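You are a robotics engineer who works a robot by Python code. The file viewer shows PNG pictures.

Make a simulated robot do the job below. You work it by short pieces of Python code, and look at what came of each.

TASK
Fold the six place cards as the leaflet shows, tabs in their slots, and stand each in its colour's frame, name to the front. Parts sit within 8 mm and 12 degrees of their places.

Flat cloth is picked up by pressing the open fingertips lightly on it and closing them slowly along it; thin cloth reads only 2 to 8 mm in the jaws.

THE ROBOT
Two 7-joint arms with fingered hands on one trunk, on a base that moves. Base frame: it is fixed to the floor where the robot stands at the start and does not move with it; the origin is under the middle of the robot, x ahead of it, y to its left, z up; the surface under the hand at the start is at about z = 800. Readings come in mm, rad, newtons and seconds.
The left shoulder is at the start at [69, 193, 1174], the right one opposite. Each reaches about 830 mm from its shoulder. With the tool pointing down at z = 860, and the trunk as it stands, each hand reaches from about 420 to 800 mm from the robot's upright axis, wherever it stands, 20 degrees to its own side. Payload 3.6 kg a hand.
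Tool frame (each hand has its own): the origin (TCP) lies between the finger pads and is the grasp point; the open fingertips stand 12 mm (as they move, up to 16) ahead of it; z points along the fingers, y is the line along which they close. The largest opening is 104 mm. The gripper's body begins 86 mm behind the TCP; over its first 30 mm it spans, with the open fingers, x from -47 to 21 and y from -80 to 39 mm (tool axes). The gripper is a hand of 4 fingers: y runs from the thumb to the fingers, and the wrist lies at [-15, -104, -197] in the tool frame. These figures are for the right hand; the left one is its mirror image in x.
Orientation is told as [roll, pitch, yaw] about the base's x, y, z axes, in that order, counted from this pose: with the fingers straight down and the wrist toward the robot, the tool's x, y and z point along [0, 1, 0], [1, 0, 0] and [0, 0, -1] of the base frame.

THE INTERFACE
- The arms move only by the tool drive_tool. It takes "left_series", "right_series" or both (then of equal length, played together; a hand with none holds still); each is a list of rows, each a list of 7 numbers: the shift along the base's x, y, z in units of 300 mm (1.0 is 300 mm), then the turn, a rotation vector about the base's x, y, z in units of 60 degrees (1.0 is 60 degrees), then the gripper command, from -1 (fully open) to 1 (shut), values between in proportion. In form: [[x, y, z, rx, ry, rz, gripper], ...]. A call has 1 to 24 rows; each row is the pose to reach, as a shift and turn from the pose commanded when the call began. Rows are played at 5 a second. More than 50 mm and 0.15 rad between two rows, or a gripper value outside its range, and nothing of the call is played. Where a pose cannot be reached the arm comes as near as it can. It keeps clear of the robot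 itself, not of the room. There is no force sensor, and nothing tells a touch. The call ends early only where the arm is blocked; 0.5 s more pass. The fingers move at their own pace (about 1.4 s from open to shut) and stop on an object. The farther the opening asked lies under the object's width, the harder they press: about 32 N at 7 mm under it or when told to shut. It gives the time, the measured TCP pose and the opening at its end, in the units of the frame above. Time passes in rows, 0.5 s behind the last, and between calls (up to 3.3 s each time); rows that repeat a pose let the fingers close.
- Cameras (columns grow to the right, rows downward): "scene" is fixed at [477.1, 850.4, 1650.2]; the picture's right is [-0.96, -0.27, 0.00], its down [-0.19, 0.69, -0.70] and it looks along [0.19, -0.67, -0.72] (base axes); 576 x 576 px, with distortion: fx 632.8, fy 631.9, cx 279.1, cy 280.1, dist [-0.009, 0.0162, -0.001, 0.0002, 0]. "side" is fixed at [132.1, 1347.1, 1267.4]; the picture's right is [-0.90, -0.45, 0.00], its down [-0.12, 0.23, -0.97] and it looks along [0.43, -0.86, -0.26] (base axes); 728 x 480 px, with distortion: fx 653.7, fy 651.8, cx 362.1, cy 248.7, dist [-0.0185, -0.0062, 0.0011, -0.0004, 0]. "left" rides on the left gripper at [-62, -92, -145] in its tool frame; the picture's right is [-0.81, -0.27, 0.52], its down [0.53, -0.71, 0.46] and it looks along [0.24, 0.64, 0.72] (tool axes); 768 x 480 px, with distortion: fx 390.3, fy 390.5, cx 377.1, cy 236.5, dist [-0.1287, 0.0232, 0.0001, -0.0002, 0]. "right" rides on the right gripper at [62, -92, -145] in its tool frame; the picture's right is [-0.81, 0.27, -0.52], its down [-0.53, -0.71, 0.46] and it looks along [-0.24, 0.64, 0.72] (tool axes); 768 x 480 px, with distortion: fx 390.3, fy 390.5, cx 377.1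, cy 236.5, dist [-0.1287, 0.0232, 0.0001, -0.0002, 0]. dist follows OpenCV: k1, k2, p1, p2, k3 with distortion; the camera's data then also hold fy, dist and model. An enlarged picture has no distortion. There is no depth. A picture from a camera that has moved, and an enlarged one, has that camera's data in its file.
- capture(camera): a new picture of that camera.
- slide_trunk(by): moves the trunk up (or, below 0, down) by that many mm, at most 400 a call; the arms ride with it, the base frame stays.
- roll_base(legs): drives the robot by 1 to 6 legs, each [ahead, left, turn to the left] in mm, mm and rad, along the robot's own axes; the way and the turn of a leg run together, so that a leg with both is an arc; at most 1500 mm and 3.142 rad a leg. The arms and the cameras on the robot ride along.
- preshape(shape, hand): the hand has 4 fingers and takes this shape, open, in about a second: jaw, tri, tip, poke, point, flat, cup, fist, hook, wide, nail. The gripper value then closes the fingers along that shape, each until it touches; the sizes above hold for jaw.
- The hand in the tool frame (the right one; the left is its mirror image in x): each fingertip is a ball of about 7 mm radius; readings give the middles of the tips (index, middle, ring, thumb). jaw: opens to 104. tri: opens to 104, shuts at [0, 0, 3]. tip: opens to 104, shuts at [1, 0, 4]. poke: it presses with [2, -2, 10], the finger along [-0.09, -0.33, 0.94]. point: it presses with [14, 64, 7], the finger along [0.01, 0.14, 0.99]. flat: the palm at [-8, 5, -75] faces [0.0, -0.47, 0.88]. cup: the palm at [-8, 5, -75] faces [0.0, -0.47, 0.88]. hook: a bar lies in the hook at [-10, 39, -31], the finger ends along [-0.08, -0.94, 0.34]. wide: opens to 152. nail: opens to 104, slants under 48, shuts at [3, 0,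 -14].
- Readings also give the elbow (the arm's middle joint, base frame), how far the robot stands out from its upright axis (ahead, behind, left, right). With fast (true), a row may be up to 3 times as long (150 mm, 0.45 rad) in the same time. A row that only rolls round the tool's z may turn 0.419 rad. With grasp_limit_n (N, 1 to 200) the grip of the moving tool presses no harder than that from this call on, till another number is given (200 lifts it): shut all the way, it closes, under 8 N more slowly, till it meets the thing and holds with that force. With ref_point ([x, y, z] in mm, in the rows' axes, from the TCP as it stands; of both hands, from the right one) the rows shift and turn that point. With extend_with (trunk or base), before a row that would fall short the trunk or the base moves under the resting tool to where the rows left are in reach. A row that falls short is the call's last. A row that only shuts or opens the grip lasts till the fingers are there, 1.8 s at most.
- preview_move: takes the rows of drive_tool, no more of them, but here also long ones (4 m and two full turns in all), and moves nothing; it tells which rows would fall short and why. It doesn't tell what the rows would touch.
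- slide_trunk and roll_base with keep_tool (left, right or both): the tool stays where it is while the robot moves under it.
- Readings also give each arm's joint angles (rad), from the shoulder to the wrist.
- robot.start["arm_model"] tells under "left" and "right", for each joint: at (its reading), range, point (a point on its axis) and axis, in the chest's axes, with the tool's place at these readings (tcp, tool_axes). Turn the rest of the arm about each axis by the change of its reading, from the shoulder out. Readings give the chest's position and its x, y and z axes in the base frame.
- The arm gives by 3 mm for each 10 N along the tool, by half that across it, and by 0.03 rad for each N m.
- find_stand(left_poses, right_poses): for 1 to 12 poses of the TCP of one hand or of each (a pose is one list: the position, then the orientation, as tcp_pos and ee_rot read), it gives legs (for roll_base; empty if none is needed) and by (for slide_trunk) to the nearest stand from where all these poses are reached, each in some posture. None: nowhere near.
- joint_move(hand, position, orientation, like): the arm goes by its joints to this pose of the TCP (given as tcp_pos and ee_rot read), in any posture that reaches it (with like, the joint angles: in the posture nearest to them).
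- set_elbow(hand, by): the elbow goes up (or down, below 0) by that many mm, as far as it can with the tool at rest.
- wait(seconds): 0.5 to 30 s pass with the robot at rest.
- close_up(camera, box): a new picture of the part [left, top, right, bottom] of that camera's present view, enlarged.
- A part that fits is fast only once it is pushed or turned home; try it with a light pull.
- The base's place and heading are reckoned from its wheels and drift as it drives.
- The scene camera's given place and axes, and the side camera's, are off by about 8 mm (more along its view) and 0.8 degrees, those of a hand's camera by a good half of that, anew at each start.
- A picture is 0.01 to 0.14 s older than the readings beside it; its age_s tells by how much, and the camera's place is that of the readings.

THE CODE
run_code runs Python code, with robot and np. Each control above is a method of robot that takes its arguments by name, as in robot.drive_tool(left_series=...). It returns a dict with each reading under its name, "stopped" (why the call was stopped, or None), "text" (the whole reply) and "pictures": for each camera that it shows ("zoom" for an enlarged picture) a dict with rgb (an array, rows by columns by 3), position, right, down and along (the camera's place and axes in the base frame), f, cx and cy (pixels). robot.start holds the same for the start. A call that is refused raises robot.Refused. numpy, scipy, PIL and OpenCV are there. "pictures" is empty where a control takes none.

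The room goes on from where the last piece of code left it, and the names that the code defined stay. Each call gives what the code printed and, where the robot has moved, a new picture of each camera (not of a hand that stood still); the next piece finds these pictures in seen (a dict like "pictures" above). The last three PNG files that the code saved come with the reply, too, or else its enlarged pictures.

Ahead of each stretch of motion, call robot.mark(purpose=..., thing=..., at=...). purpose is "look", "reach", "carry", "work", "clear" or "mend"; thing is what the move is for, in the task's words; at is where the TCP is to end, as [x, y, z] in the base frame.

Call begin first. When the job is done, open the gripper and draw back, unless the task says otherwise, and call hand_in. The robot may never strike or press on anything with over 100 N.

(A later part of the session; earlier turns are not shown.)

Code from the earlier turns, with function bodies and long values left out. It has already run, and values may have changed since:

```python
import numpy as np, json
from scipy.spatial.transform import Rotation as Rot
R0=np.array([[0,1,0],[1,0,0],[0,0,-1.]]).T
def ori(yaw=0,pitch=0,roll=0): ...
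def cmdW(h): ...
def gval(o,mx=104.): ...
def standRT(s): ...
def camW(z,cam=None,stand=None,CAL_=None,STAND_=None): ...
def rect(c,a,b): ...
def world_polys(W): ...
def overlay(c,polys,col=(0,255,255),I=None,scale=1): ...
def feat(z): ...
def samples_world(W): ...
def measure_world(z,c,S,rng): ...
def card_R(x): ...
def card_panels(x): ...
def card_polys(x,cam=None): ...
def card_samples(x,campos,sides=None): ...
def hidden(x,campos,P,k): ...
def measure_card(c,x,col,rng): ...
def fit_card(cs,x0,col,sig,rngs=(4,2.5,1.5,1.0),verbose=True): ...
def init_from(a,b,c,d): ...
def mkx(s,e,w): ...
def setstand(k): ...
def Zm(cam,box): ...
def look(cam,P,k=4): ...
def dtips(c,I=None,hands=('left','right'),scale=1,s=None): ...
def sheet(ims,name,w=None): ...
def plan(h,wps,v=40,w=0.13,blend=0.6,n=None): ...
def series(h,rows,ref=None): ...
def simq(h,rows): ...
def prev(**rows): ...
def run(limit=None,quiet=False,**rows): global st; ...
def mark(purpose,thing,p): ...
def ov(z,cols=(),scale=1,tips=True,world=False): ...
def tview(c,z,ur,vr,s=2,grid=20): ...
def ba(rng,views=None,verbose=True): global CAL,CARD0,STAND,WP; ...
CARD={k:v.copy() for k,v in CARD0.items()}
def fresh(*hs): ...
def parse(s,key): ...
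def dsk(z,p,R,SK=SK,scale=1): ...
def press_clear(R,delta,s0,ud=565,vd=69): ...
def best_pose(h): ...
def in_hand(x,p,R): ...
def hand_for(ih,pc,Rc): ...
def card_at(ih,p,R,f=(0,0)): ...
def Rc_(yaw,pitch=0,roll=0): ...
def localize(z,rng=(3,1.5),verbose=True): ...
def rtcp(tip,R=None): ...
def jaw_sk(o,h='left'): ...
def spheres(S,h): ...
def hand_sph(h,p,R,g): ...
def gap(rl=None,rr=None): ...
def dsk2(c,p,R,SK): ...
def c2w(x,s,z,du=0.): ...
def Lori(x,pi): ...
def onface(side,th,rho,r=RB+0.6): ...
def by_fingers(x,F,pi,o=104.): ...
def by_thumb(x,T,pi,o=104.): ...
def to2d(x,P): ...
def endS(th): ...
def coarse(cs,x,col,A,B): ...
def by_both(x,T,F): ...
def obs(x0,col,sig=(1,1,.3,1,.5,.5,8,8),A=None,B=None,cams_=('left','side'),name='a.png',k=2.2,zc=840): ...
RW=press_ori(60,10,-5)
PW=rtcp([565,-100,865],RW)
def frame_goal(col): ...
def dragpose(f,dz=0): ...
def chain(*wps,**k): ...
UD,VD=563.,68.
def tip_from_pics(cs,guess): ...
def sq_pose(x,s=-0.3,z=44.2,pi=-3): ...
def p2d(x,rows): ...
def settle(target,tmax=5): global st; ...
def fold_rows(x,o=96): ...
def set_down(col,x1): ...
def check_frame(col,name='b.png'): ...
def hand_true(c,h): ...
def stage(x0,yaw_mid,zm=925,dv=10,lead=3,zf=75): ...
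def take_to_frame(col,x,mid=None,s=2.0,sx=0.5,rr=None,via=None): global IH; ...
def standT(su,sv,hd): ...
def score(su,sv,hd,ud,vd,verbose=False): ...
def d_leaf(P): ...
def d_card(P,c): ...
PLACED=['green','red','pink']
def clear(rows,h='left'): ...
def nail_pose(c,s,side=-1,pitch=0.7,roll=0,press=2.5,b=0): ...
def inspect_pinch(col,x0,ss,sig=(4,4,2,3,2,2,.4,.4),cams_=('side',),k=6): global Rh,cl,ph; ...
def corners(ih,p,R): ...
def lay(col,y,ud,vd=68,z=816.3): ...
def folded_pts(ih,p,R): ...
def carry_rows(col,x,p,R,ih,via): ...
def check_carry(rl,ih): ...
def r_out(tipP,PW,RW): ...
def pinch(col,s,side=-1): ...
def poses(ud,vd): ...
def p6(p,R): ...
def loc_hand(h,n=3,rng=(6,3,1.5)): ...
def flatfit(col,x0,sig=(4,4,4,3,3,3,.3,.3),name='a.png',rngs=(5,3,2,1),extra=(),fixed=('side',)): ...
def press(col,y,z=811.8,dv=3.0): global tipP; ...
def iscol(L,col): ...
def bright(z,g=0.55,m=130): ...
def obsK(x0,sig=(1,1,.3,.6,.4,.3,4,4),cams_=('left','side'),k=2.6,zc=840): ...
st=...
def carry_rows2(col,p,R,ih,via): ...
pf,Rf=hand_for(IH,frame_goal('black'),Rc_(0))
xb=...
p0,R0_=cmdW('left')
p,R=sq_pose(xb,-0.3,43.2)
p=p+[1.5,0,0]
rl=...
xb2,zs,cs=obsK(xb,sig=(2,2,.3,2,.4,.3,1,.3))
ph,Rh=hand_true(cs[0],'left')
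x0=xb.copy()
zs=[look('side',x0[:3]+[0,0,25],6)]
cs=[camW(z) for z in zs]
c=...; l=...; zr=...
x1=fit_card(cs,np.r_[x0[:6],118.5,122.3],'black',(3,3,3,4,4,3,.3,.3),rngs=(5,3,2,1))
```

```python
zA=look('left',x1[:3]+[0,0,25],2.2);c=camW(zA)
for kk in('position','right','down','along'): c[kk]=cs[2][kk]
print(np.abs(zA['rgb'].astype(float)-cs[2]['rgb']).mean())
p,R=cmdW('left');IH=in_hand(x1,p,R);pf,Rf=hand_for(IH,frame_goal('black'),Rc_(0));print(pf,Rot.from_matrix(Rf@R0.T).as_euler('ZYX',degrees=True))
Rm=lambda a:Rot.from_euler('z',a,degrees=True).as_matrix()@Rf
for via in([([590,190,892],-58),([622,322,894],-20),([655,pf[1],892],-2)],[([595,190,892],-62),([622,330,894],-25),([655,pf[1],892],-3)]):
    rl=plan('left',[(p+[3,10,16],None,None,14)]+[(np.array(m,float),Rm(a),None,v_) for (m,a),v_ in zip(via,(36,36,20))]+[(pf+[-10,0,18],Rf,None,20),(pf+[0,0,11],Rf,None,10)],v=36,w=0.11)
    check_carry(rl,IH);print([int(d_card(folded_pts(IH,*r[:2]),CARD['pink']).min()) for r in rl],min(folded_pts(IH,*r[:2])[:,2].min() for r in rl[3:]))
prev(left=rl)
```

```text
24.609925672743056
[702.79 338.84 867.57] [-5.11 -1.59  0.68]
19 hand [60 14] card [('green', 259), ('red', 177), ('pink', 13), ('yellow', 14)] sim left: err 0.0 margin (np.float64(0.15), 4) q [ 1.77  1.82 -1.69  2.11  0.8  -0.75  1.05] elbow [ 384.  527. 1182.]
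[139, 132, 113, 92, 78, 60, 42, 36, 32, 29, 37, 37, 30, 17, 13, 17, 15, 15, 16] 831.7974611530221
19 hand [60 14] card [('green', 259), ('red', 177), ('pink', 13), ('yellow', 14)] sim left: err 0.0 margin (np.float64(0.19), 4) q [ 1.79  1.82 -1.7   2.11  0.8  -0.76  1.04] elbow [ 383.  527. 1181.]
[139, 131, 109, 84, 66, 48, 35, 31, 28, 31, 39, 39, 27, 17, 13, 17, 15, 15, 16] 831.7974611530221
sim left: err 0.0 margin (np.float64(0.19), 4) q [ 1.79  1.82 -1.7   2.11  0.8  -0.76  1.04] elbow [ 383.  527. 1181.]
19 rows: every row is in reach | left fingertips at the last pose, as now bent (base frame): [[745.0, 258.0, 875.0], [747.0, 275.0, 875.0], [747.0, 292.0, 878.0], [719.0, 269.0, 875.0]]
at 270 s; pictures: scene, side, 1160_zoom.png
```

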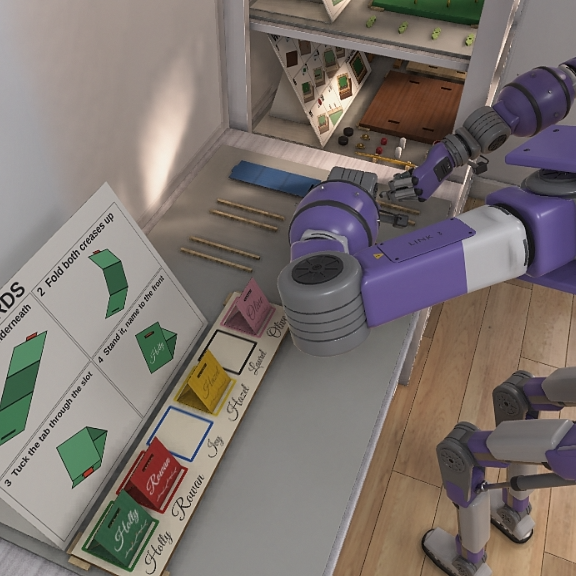

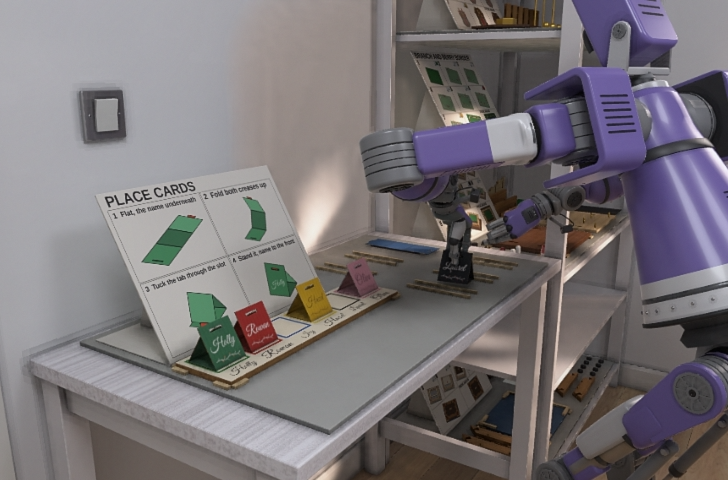

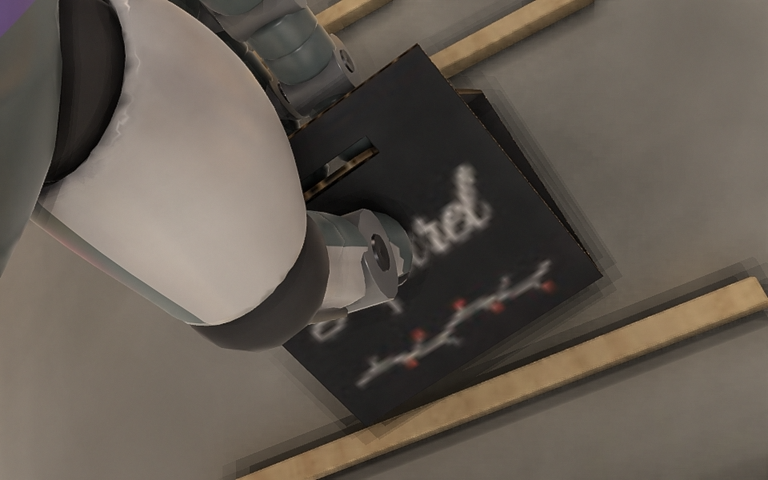

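```python
mark('carry','black place card',pf)
r1=plan('left',[(p+[3,10,16],None,None,14),([595,190,892],Rm(-62),None),([622,328,894],Rm(-22),None),([638,pf[1],892],Rm(-6),None,20)],v=36,w=0.11);check_carry(r1,IH)
run(left=r1);fresh();print(st['left_fingertips'])
def obs3(x0,col,sig,hands=(('left',2.0),),fixed=(('side',6),),rngs=(5,3,2,1)):
    cs=[camW(look(c,x0[:3]+[0,0,25],k)) for c,k in fixed]
    for h,k in hands:
        c=camW(look(h,x0[:3]+[0,0,25],k));l=localize(Zm(h,[0,0,768,480]))
        for kk in('position','right','down','along'): c[kk]=l[kk]
        cs.append(c)
    x1=fit_card(cs,x0,col,sig,rngs=rngs)
    sheet([overlay(bright(c,0.7,160),card_polys(x1,c),(255,255,0)) for c in cs],'a.png',2000);return x1
x0=card_at(IH,*cmdW('left'),f=(118.5,122.3));print(x0)
x1=obs3(x0,'black',(3,3,3,4,4,3,.3,.3))
```

```text
16 hand [123  50] card [('green', 262), ('red', 181), ('pink', 23), ('yellow', 23)] sim left: err 0.0 margin (np.float64(0.19), 4) q [ 1.79  2.02 -1.73  2.31  0.8  -0.7   0.93] elbow [ 323.  539. 1196.]
left tcp [636.  337.6 890.1] dev [-2.  -1.3 -1.9] [-0.07  0.18  0.46] open 11.7 q [1.843, 2.021, -1.778, 2.316, 0.796, -0.721, 0.925]
[[-5.8, 12.5, 4.8], [11.0, 11.8, 3.9], [27.4, 8.7, -0.1], [-0.5, -14.0, 2.7]]
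[637.78 338.57 845.23  -6.     0.    -0.   118.5  122.3 ]
localize left 165 [ 2.8 -1.2  1.6] [-0.27  0.04  0.21]
black [637.65 337.92 843.99  -8.02   1.65  -1.   118.7  122.3 ] n [58, 37] inl 0.84 sd [0.14 0.07 0.11 0.19 0.24 0.16 0.25 0.24]
at 274 s; pictures: scene, left, side, a.png
```

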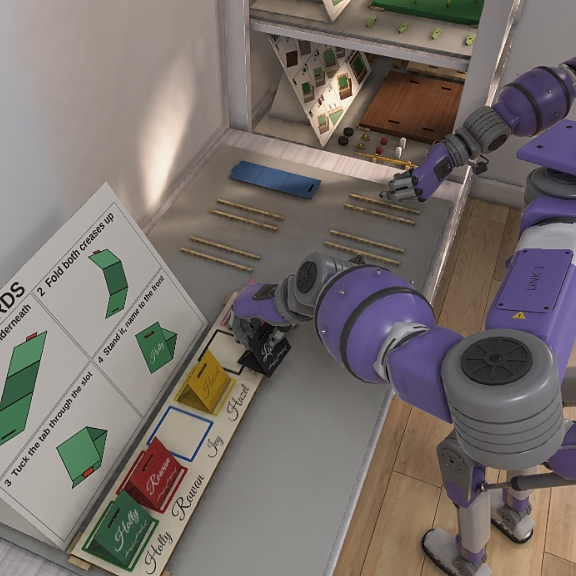

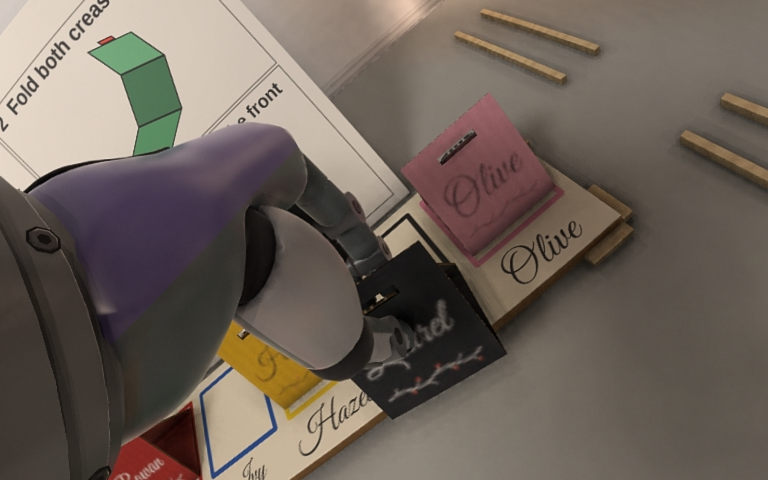

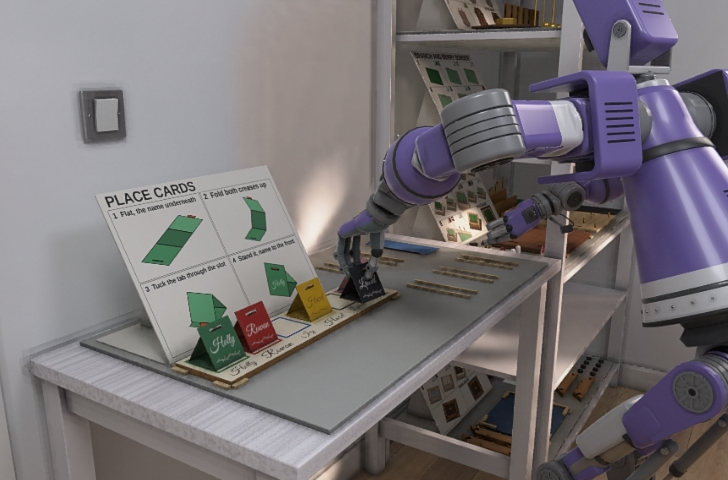

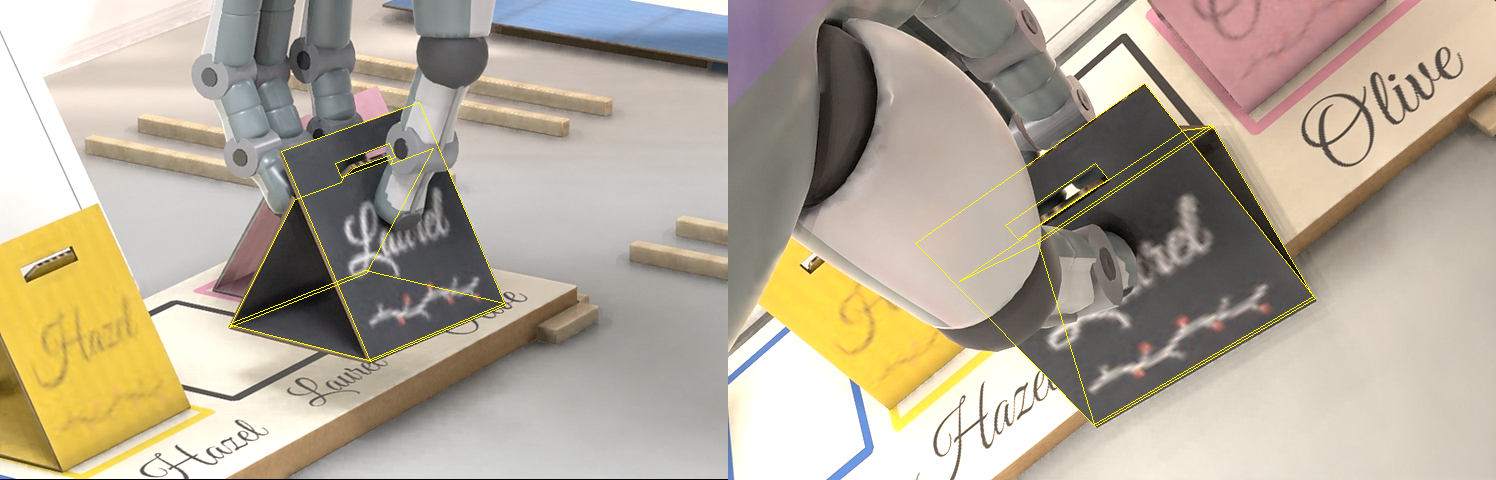

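```python
p,R=cmdW('left');IH=in_hand(x1,p,R);pf,Rf=hand_for(IH,frame_goal('black')+[-0.5,0,-0.2],Rc_(0))
rl=plan('left',[(pf+[-48,0,21],Rf,None,14),(pf+[-6,0,13],Rf,None,18),(pf+[0,0,5],Rf,None,8),(pf,Rf,None,4)],v=20,w=0.1);check_carry(rl,IH)
mark('carry','black place card',pf)
run(left=rl)
mark('clear','black place card',pf+[0,0,52])
run(left=[(pf,Rf,gval(46))],quiet=True)
if st['left_opening']<40: st=robot.wait(seconds=0.5)
fresh();print(st['left_opening'],st['left_fingertips'])
x1=obs3(np.r_[frame_goal('black'),0,0,0,118.5,122.3],'black',(3,3,.5,3,.5,.5,1,1),fixed=(('side',6),('scene',5)));print(x1[:3]-frame_goal('black'));CARD['black']=x1;PLACED.append('black')
sheet([bright(look('left',x1[:3]+[0,0,52],6)),look('left',CARD['pink'][:3]+[0,0,25],2.5)],'b.png')
```

```text
9 hand [59 13] card [('green', 259), ('red', 177), ('pink', 15), ('yellow', 14)] sim left: err 0.0 margin (np.float64(0.2), 4) q [ 1.81  1.8  -1.77  2.13  0.65 -0.77  1.18] elbow [ 385.  525. 1179.]
left tcp [696.3 338.9 866.7] dev [-4.7  0.2 -1.9] [-0.34 -0.24  0.16] open 9.8 q [1.881, 1.815, -1.843, 2.138, 0.644, -0.782, 1.175]
42.6 [[-6.4, 30.2, 4.0], [11.1, 30.2, 4.2], [27.7, 31.0, -0.3], [0.0, -30.7, 2.8]]
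localize left 133 [ 2.1 -1.5  0.2] [-0.13 -0.02  0.1 ]
black [701.4  339.16 820.52   2.52   0.23   0.11 117.9  122.03] n [47, 43, 31] inl 0.79 sd [0.16 0.13 0.25 0.12 0.48 0.14 0.48 0.31]
[-1.2   0.61 -0.28]
at 278 s; pictures: scene, left, side, a.png, b.png
```

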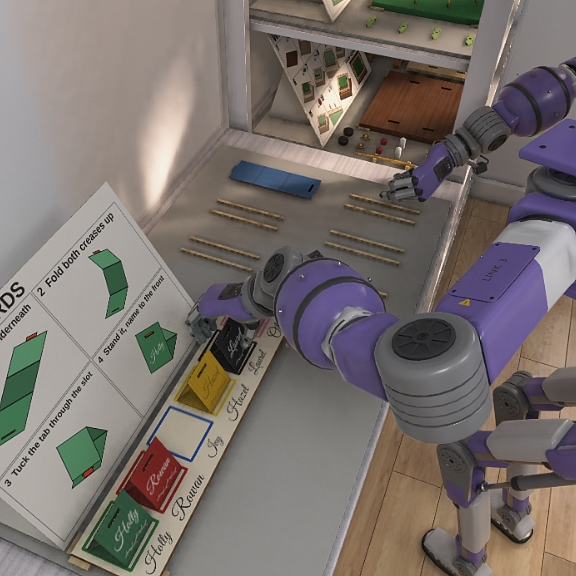

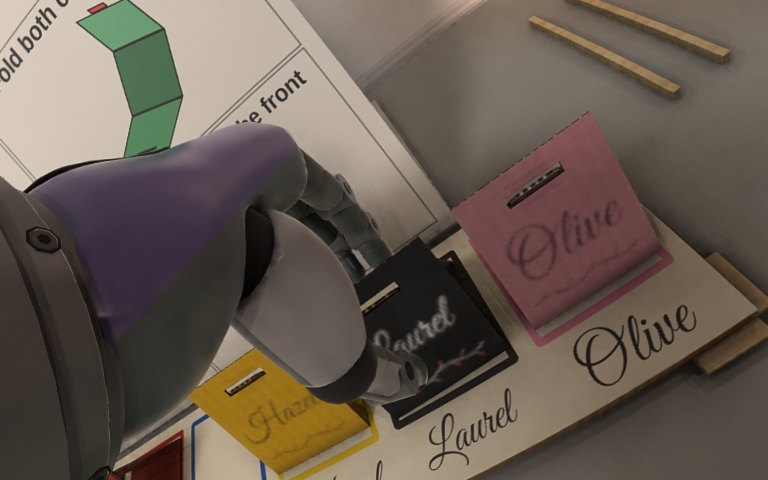

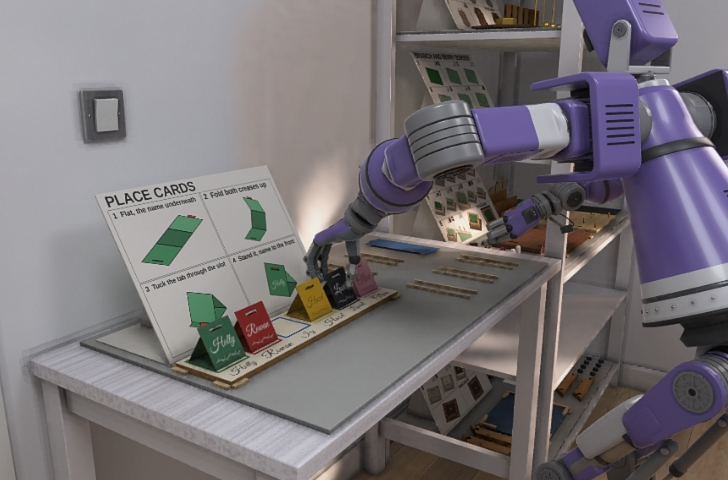

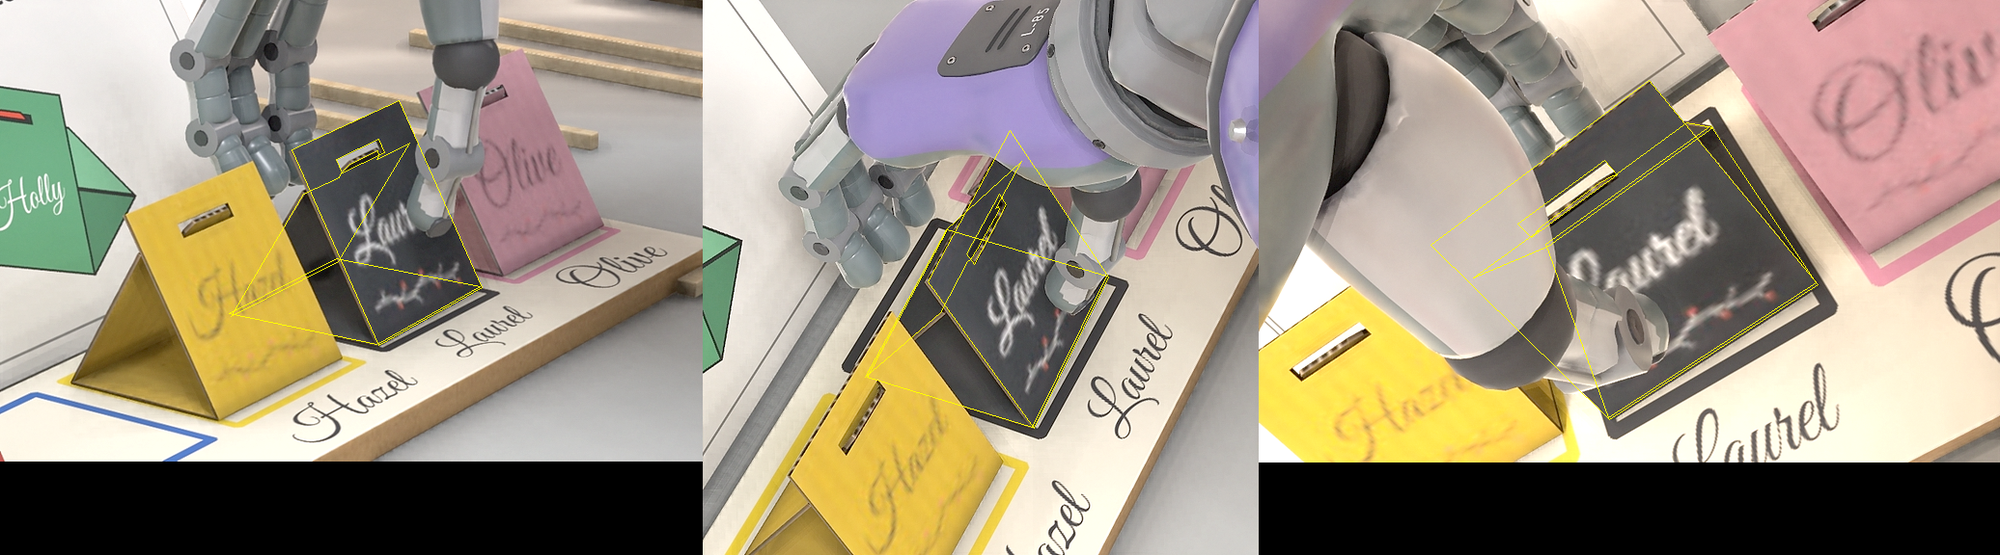

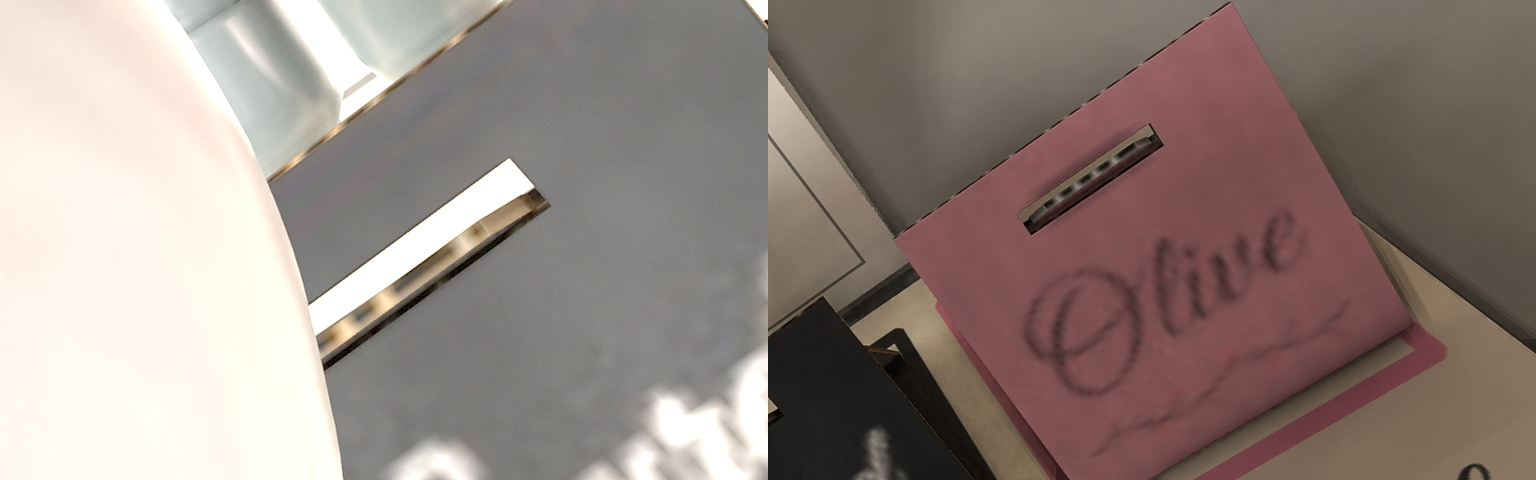

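```python
CARD['blue']=fit_card([camW(look('side',CARD['blue'][:3],5)),camW(look('scene',CARD['blue'][:3],4))],CARD['blue'],'blue',(3,3,.3,2,.3,.3,.3,.3),rngs=(3,2,1))
cb=CARD['blue'].copy();cb[2]=815.6;cb[4:8]=0
p,R=cmdW('left')
for s in(-22,-30):
    pb_,Rb_=nail_pose(cb,s,-1,0.7,0,1.0)
    rl=plan('left',[(p+[-2,0,52],R,None,20),([712,250,938],ori(-20,-1),gval(58)),([755,40,915],ori(-62,0),None),(pb_+[-4,10,38],Rb_,None),(pb_+[0,1,18],Rb_,None,20),(pb_+[0,0,7],Rb_,None,10)],v=42)
    print(s,pb_,len(rl),np.min(clear(rl),0),clear(rl)[:8],min(gap(rl)),simq('left',rl+[(pb_,Rb_,0)]))
    print(robot.preview_move(left_series=series('left',rl+[(pb_-[0,0,1],Rb_,gval(58))]))['text'])
```

```text
blue [ 818.71 -127.04  815.47   -0.03   -0.07   -0.43    0.02    0.24] n [86, 90] inl 0.99 sd [0.12 0.17 0.11 0.12 0.11 0.08 0.18 0.2 ]
-22 [ 796.71 -126.87  827.9 ] 19 [46 16] [(46, 16), (55, 16), (65, 25), (69, 37), (64, 45), (63, 50), (83, 44), (115, 44)] 168 sim left: err 0.0 margin (np.float64(0.33), 4) q [ 1.75  0.22 -1.3   0.44  1.86 -1.02 -1.13] elbow [ 574.  132. 1087.]
every row is in reach
left fingertips at the last pose, as now bent (base frame): [[770.0, -236.0, 822.0], [787.0, -238.0, 822.0], [804.0, -240.0, 826.0], [782.0, -176.0, 822.0]]
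-30 [ 788.71 -126.86  827.9 ] 19 [46 15] [(46, 16), (55, 15), (65, 25), (69, 37), (64, 45), (63, 50), (82, 45), (114, 43)] 161 sim left: err 0.0 margin (np.float64(0.33), 4) q [ 1.73  0.28 -1.33  0.59  1.84 -0.99 -1.04] elbow [ 578.  152. 1083.]
every row is in reach
left fingertips at the last pose, as now bent (base frame): [[762.0, -235.0, 822.0], [779.0, -237.0, 822.0], [796.0, -240.0, 826.0], [774.0, -175.0, 822.0]]
at 278 s; pictures: scene, side, 1185_zoom.png, 1186_zoom.png
```

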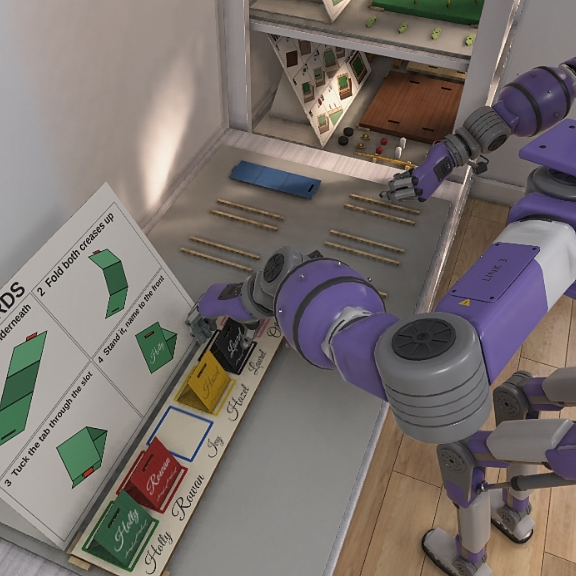

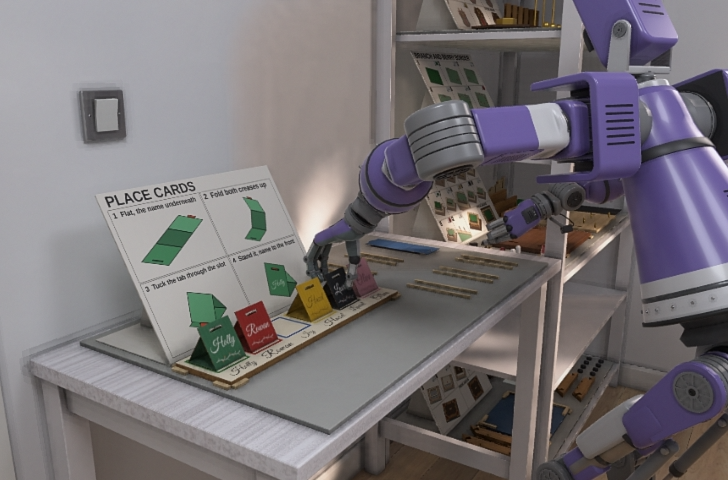

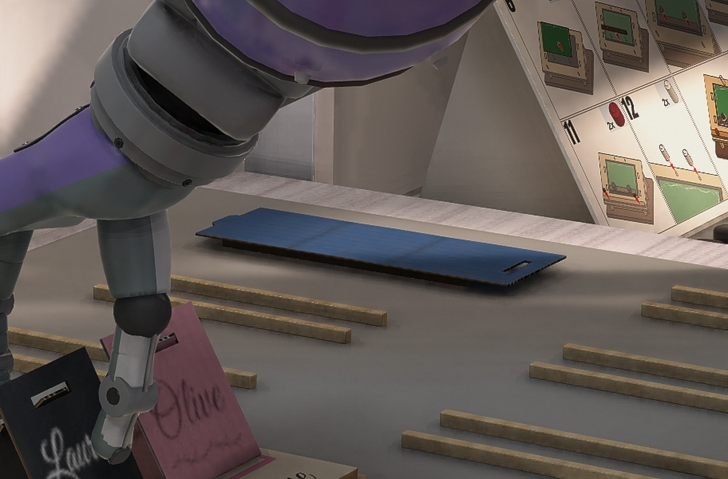

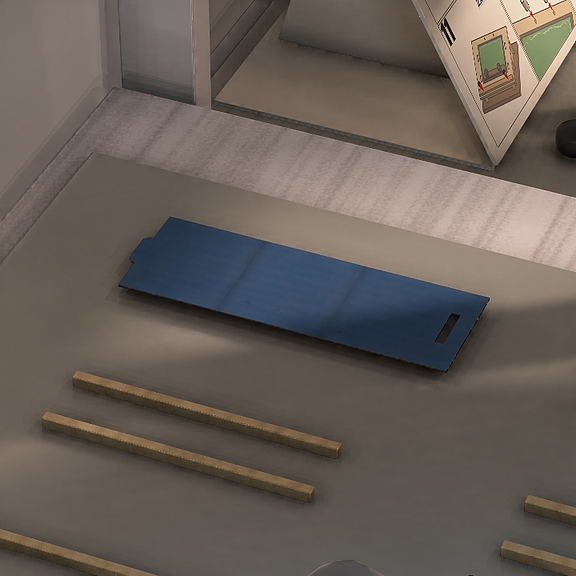

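```python
pb_,Rb_=nail_pose(cb,-23,-1,0.7,0,1.0);pb_=pb_+[0,0.8,0]
rl=plan('left',[(p+[-2,0,52],R,None,20),([712,250,938],ori(-20,-1),gval(58)),([755,40,915],ori(-62,0),None),(pb_+[-4,10,38],Rb_,None),(pb_+[0,1,18],Rb_,None,20),(pb_+[0,0,7],Rb_,None,10)],v=42)
mark('reach','blue place card',pb_)
run(left=rl);fresh();print(st['left_fingertips'])
y=inspect_pinch('blue',cb,(-29,-12))
zs=[look('side',frame_goal('black')+[0,0,25],4),look('scene',frame_goal('black')+[0,0,25],4)];sheet(zs,'b.png')
```

```text
left tcp [ 793.5 -125.1  834.3] dev [-2.2  1.  -0.6] [0.3  0.06 0.44] open 57.8 q [1.772, 0.271, -1.407, 0.545, 1.927, -0.99, -1.061]
[[-6.2, 36.2, 3.9], [11.0, 35.7, 3.5], [28.2, 37.1, -0.1], [-0.2, -36.9, 3.5]]
localize left 14 [ 0.7 -0.3 -0.7] [-0.04 -0.05  0.02]
blue [ 818.   -126.45  815.49    0.14   -0.03   -0.17    0.07    0.05] n [72] inl 0.99 sd [0.14 0.24 0.45 0.16 0.35 0.38 0.35 0.38]
true-cmd [-0.3 -0.6 -0.9] [-0.    0.06  0.28]
-29 [array([-6.5, 33.6, 18.9]), array([ -6.3, -34.4,  18.3])]
-12 [array([10.5, 33.7, 18.9]), array([ 10.7, -34.3,  18.2])]
at 282 s; pictures: scene, left, side, a.png, b.png
```

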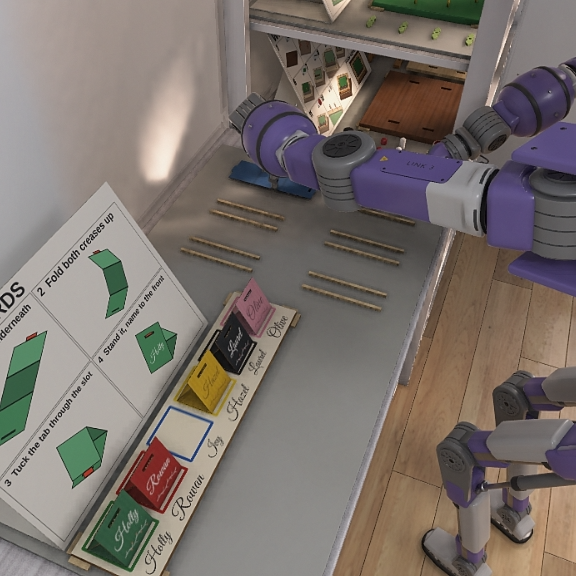

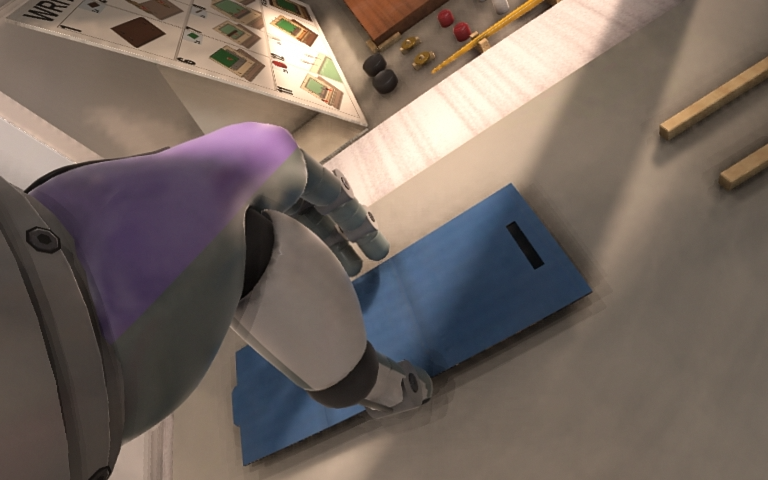

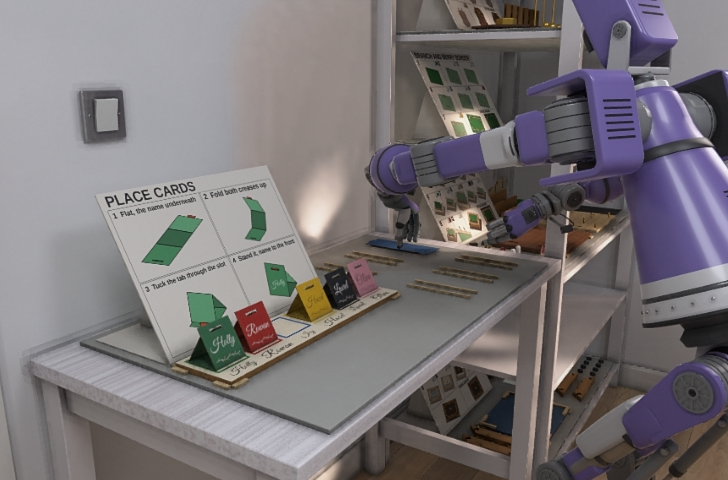

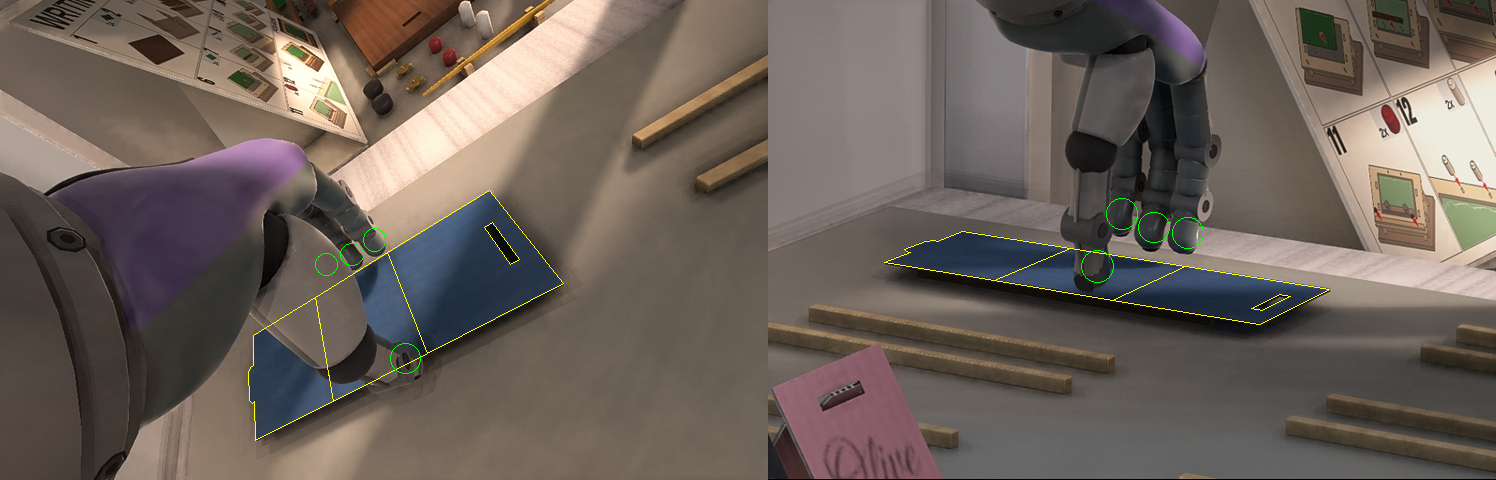

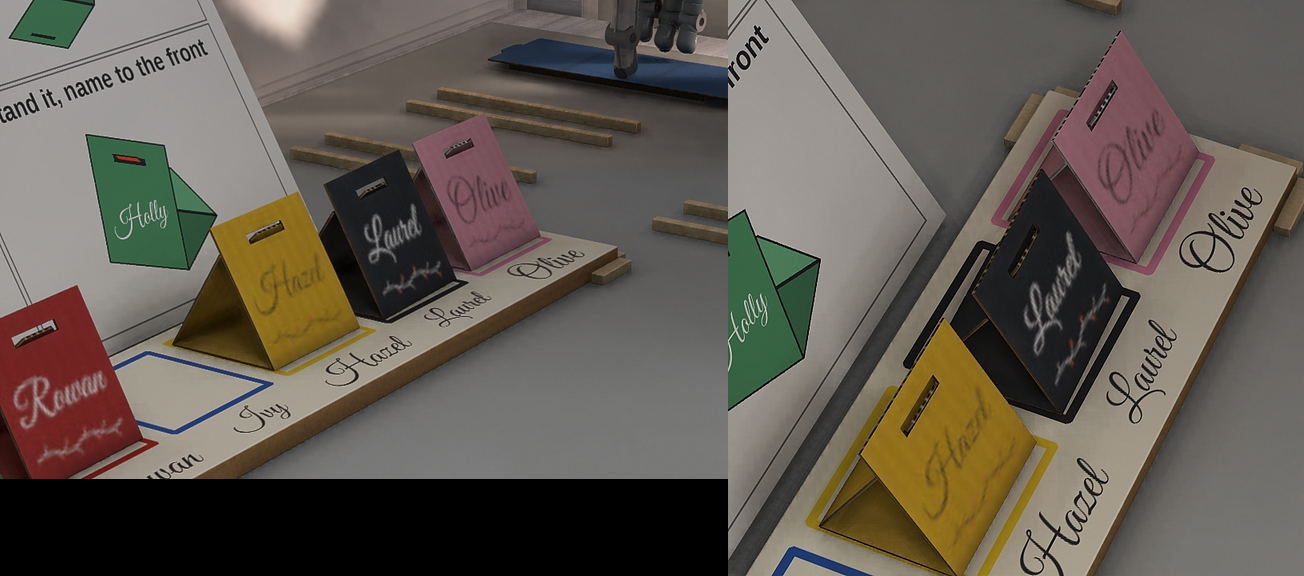

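```python
pb_=pb_+Rb_[:,1]*0.7
run(left=[(pb_+[0,0,3.5],Rb_,gval(58)),(pb_+[0,0,1.2],Rb_,gval(58)),(pb_,Rb_,gval(58))],quiet=True)
run(left=[(pb_,Rb_,gval(38))],limit=5);print(st['left_fingertips']);fresh()
y=inspect_pinch('blue',y,(-29,-12),sig=(4,4,3,3,3,3,2,2))
```

```text
left tcp [ 792.5 -128.4  828.7] dev [-3.2 -1.6  0.8] [ 0.18 -0.06  0.44] open 49.5 q [1.763, 0.26, -1.4, 0.527, 1.925, -0.984, -1.075]
[[-6.0, 31.2, 5.0], [11.5, 33.7, 3.8], [28.6, 28.3, -0.1], [0.0, -33.3, 4.1]]
localize left 14 [ 0.6 -1.3 -0.1] [ 0.01 -0.07 -0.03]
blue [ 817.8  -125.81  814.74    0.15   -0.04   -0.21    0.41    0.3 ] n [71] inl 0.97 sd [0.13 0.25 0.61 0.16 0.69 0.38 0.86 1.24]
true-cmd [-1.3 -1.2  0.6] [-0.13 -0.    0.35]
-29 [array([-5.7, 31.7, 14.1]), array([ -5.5, -36.3,  13.4])]
-12 [array([11.3, 31.7, 14.1]), array([ 11.5, -36.3,  13.4])]
at 284 s; pictures: scene, left, side, a.png
```

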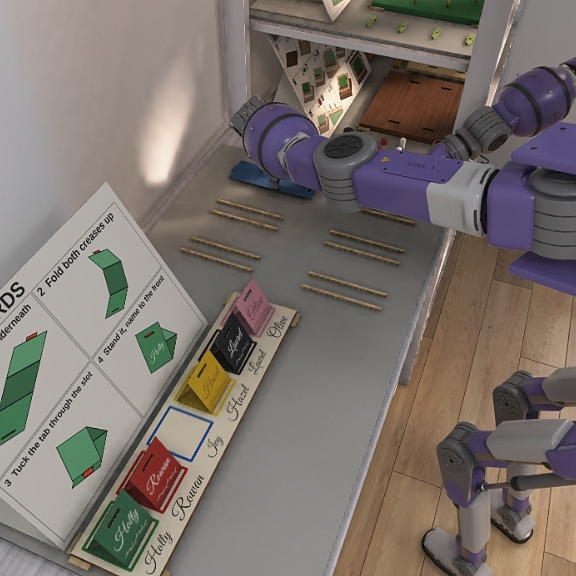

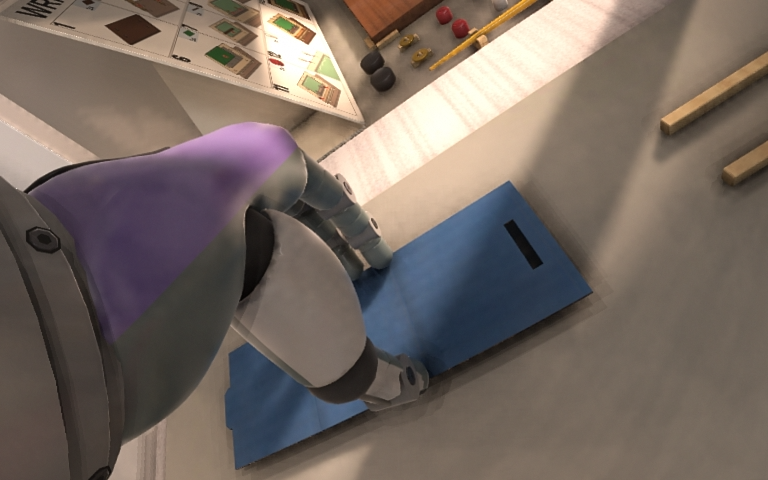

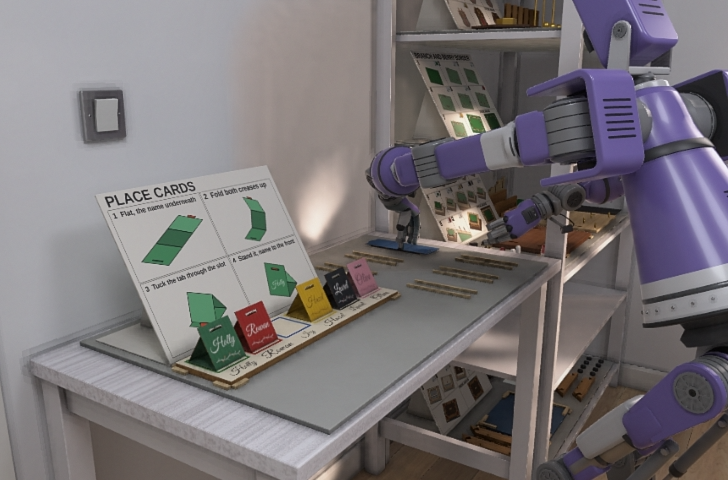

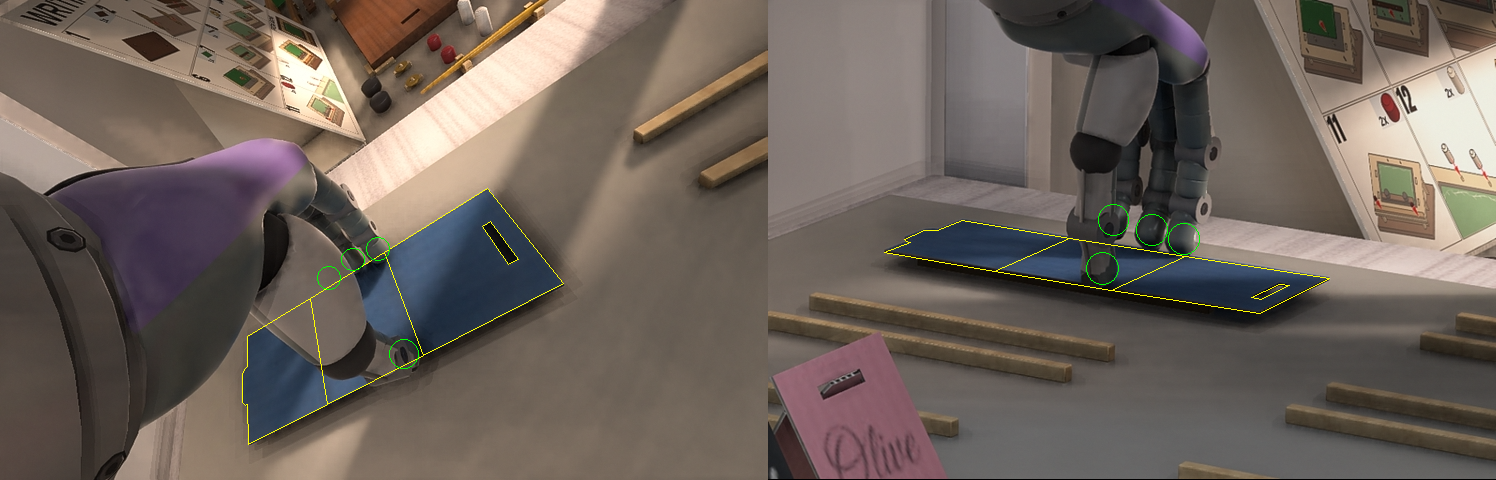

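```python
IH=in_hand(y,*cmdW('left'))
mark('carry','blue place card',[UD,91,829])
run(left=plan('left',[(pb_+[0,0,6],Rb_,None,3),(pb_+[-5,8,21],Rb_,None,10)]))
fresh();print(st['left_fingertips'])
y=inspect_pinch('blue',card_at(IH,*cmdW('left'),f=(0,0)),(-29,-12),sig=(4,4,6,3,5,3,2,2))
IH=in_hand(y,*cmdW('left'))
pl,Rl=hand_for(IH,[UD+1.5,68,815.6],Rc_(-90));print(pl,Rot.from_matrix(Rl@R0.T).as_euler('ZYX',degrees=True))
rows=plan('left',[([735,0,853],ori(-115,0),None),([645,72,853],ori(-152,0),None),(pl+[10,0,20],Rl,None),(pl+[0,0,8],Rl,None,10)],v=28,w=0.115)
print(len(rows),gap(rows),np.min(clear(rows),0))
C=np.array([corners(IH,*r[:2]) for r in rows]);print(C[...,0].max(),C[...,2].min(),min(d_card(c,CARD['pink']).min() for c in C))
P,rad=hand_sph('right',PW,RW,1);print(min((np.linalg.norm(c[:,None]-P[None],axis=2)-rad).min() for c in C))
prev(left=rows)
```

```text
left tcp [ 789.3 -119.   848.2] dev [-1.5 -0.2 -0.7] [ 0.3  -0.06  0.55] open 49.3 q [1.791, 0.361, -1.457, 0.716, 1.925, -0.958, -0.963]
[[-6.5, 31.4, 4.2], [11.5, 33.7, 3.8], [27.7, 26.6, -0.2], [-0.1, -33.0, 3.4]]
localize left 18 [ 1.4 -0.9 -1. ] [-0.04 -0.1   0.02]
blue [ 812.18 -117.65  834.49    0.5    -1.12   -0.42    0.5    -0.99] n [71] inl 0.97 sd [0.13 0.27 0.7  0.17 0.79 0.39 0.99 1.46]
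true-cmd [-1.7 -1.4 -1.6] [-0.04 -0.11  0.37]
-29 [array([-5.7, 31.5, 13.5]), array([ -5.9, -36.5,  13.1])]
-12 [array([11.3, 31.4, 13.2]), array([ 11.1, -36.6,  12.8])]
[563.46  89.19 830.43] [179.48  -0.29  -1.12]
18 [171, 178, 170, 158, 150, 142, 131, 124, 116, 112, 108, 101, 97, 98, 101, 104, 102, 102] [152 107]
902.8636244688998 823.6000000000001 72.73841842595616
59.3896907967722
sim left: err 0.0 margin (np.float64(0.37), 6) q [ 1.67  0.88 -1.49  1.72  1.91 -1.6  -1.87] elbow [ 570.  335. 1093.]
18 rows: every row is in reach | left fingertips at the last pose, as now bent (base frame): [[539.0, 42.0, 833.0], [534.0, 25.0, 833.0], [540.0, 7.0, 837.0], [602.0, 29.0, 834.0]]
at 285 s; pictures: scene, left, side, a.png
```

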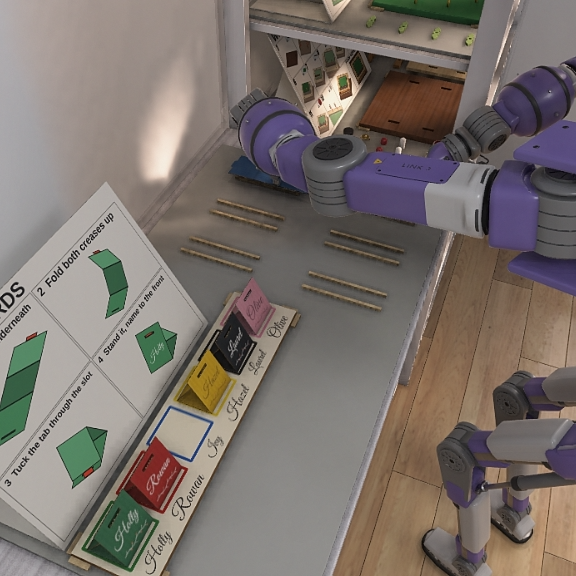

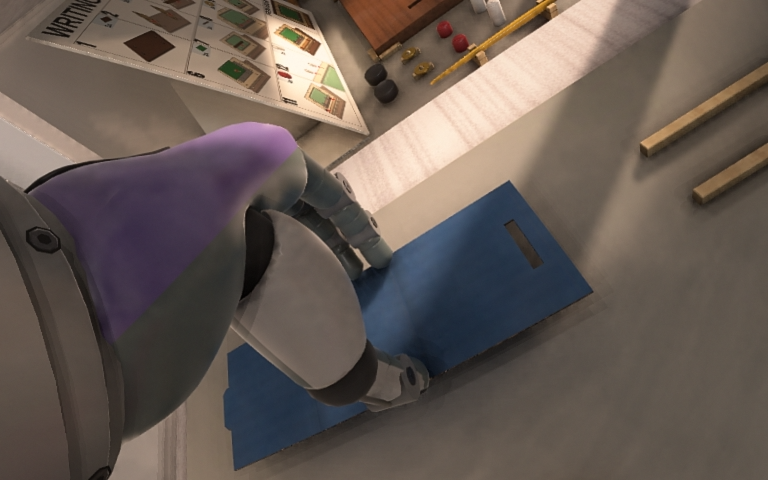

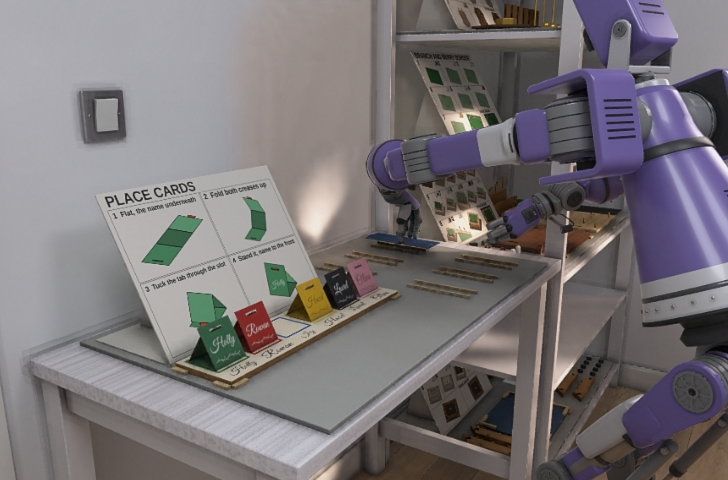

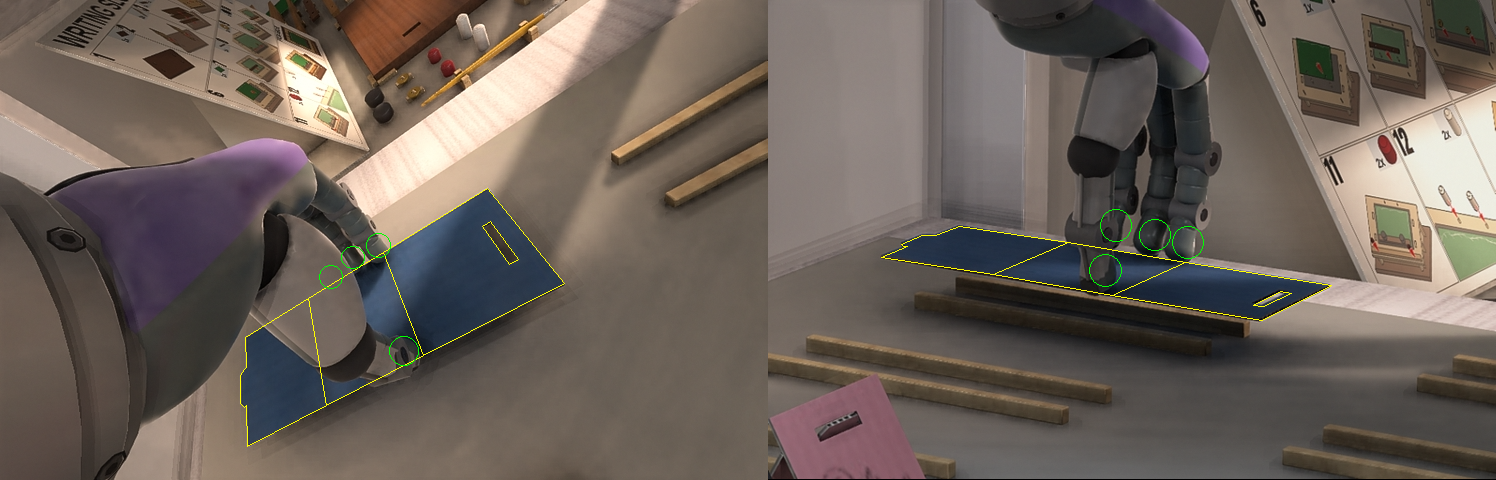

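```python
mark('carry','blue place card',pl)
run(left=rows);fresh();print(st['left_fingertips'],st['left_opening'])
x0=card_at(IH,*cmdW('left'),f=(0.3,0));y=flatfit('blue',x0,sig=(4,4,4,3,3,3,1,1),extra=('left',),name='b.png')
assert st['left_opening']>45 and np.abs(y[:3]-x0[:3]).max()<4 and np.abs(y[4:6]).max()<2.5
y=lay('blue',y,UD+0.3,68.0,816.3)
for ym,zm,dv,le,zf in((-105,925,10,6,77),(-110,925,20,6,77)):
    rl,rr=stage(y,ym,zm,dv,le,zf);print(len(rl),len(rr),gap(rl,rr),min(c[1] for c in clear(rl)))
print(simq('left',rl),simq('right',rr))
```

```text
left tcp [559.9  89.8 836.4] dev [-3.5  0.6 -2. ] [ 0.25 -0.    0.21] open 49.3 q [1.676, 0.876, -1.508, 1.73, 1.915, -1.588, -1.864]
[[-6.5, 31.4, 4.2], [11.5, 33.7, 3.8], [27.7, 26.6, -0.2], [-0.1, -33.0, 3.4]] 49.3
localize left 31 [ 1.1  0.4 -0. ] [-0.11 -0.02  0.32]
blue [564.78  66.9  824.26 -90.5    0.7    0.26  -0.2   -0.31] n [69, 71] inl 0.94 sd [0.08 0.09 0.14 0.07 0.26 0.15 0.42 0.5 ]
left tcp [558.8  90.  832.1] dev [-3.  -0.3 -0.4] [ 0.31 -0.17  0.29] open 70.2 q [1.663, 0.88, -1.51, 1.731, 1.908, -1.576, -1.861]
[[-6.3, 41.6, 3.8], [11.2, 42.5, 4.0], [28.1, 42.0, -0.3], [0.0, -43.7, 3.0]]
localize left 28 [ 2.5  1.7 -0.1] [-0.13  0.02  0.16]
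blue [563.16  68.34 815.88 -89.81  -0.01   0.05   0.05  -0.07] n [69, 71] inl 0.99 sd [0.07 0.09 0.13 0.07 0.27 0.13 0.38 0.52]
17 17 [103, 104, 101, 95, 90, 86, 80, 66, 53, 47, 40, 34, 40, 53, 57, 63, 65] 114
17 17 [103, 104, 102, 97, 93, 90, 84, 71, 59, 53, 47, 35, 36, 50, 56, 63, 65] 114
sim left: err 0.0 margin (np.float64(0.35), 4) q [ 1.91  0.82 -1.52  2.07  1.43 -1.4   0.14] elbow [ 588.  312. 1143.] sim right: err 0.0 margin (np.float64(0.31), 4) q [ 1.08  0.48 -1.45  2.04  0.26 -0.43 -0.99] elbow [ 213. -296.  936.]
at 291 s; pictures: scene, left, side, b.png, a.png
```

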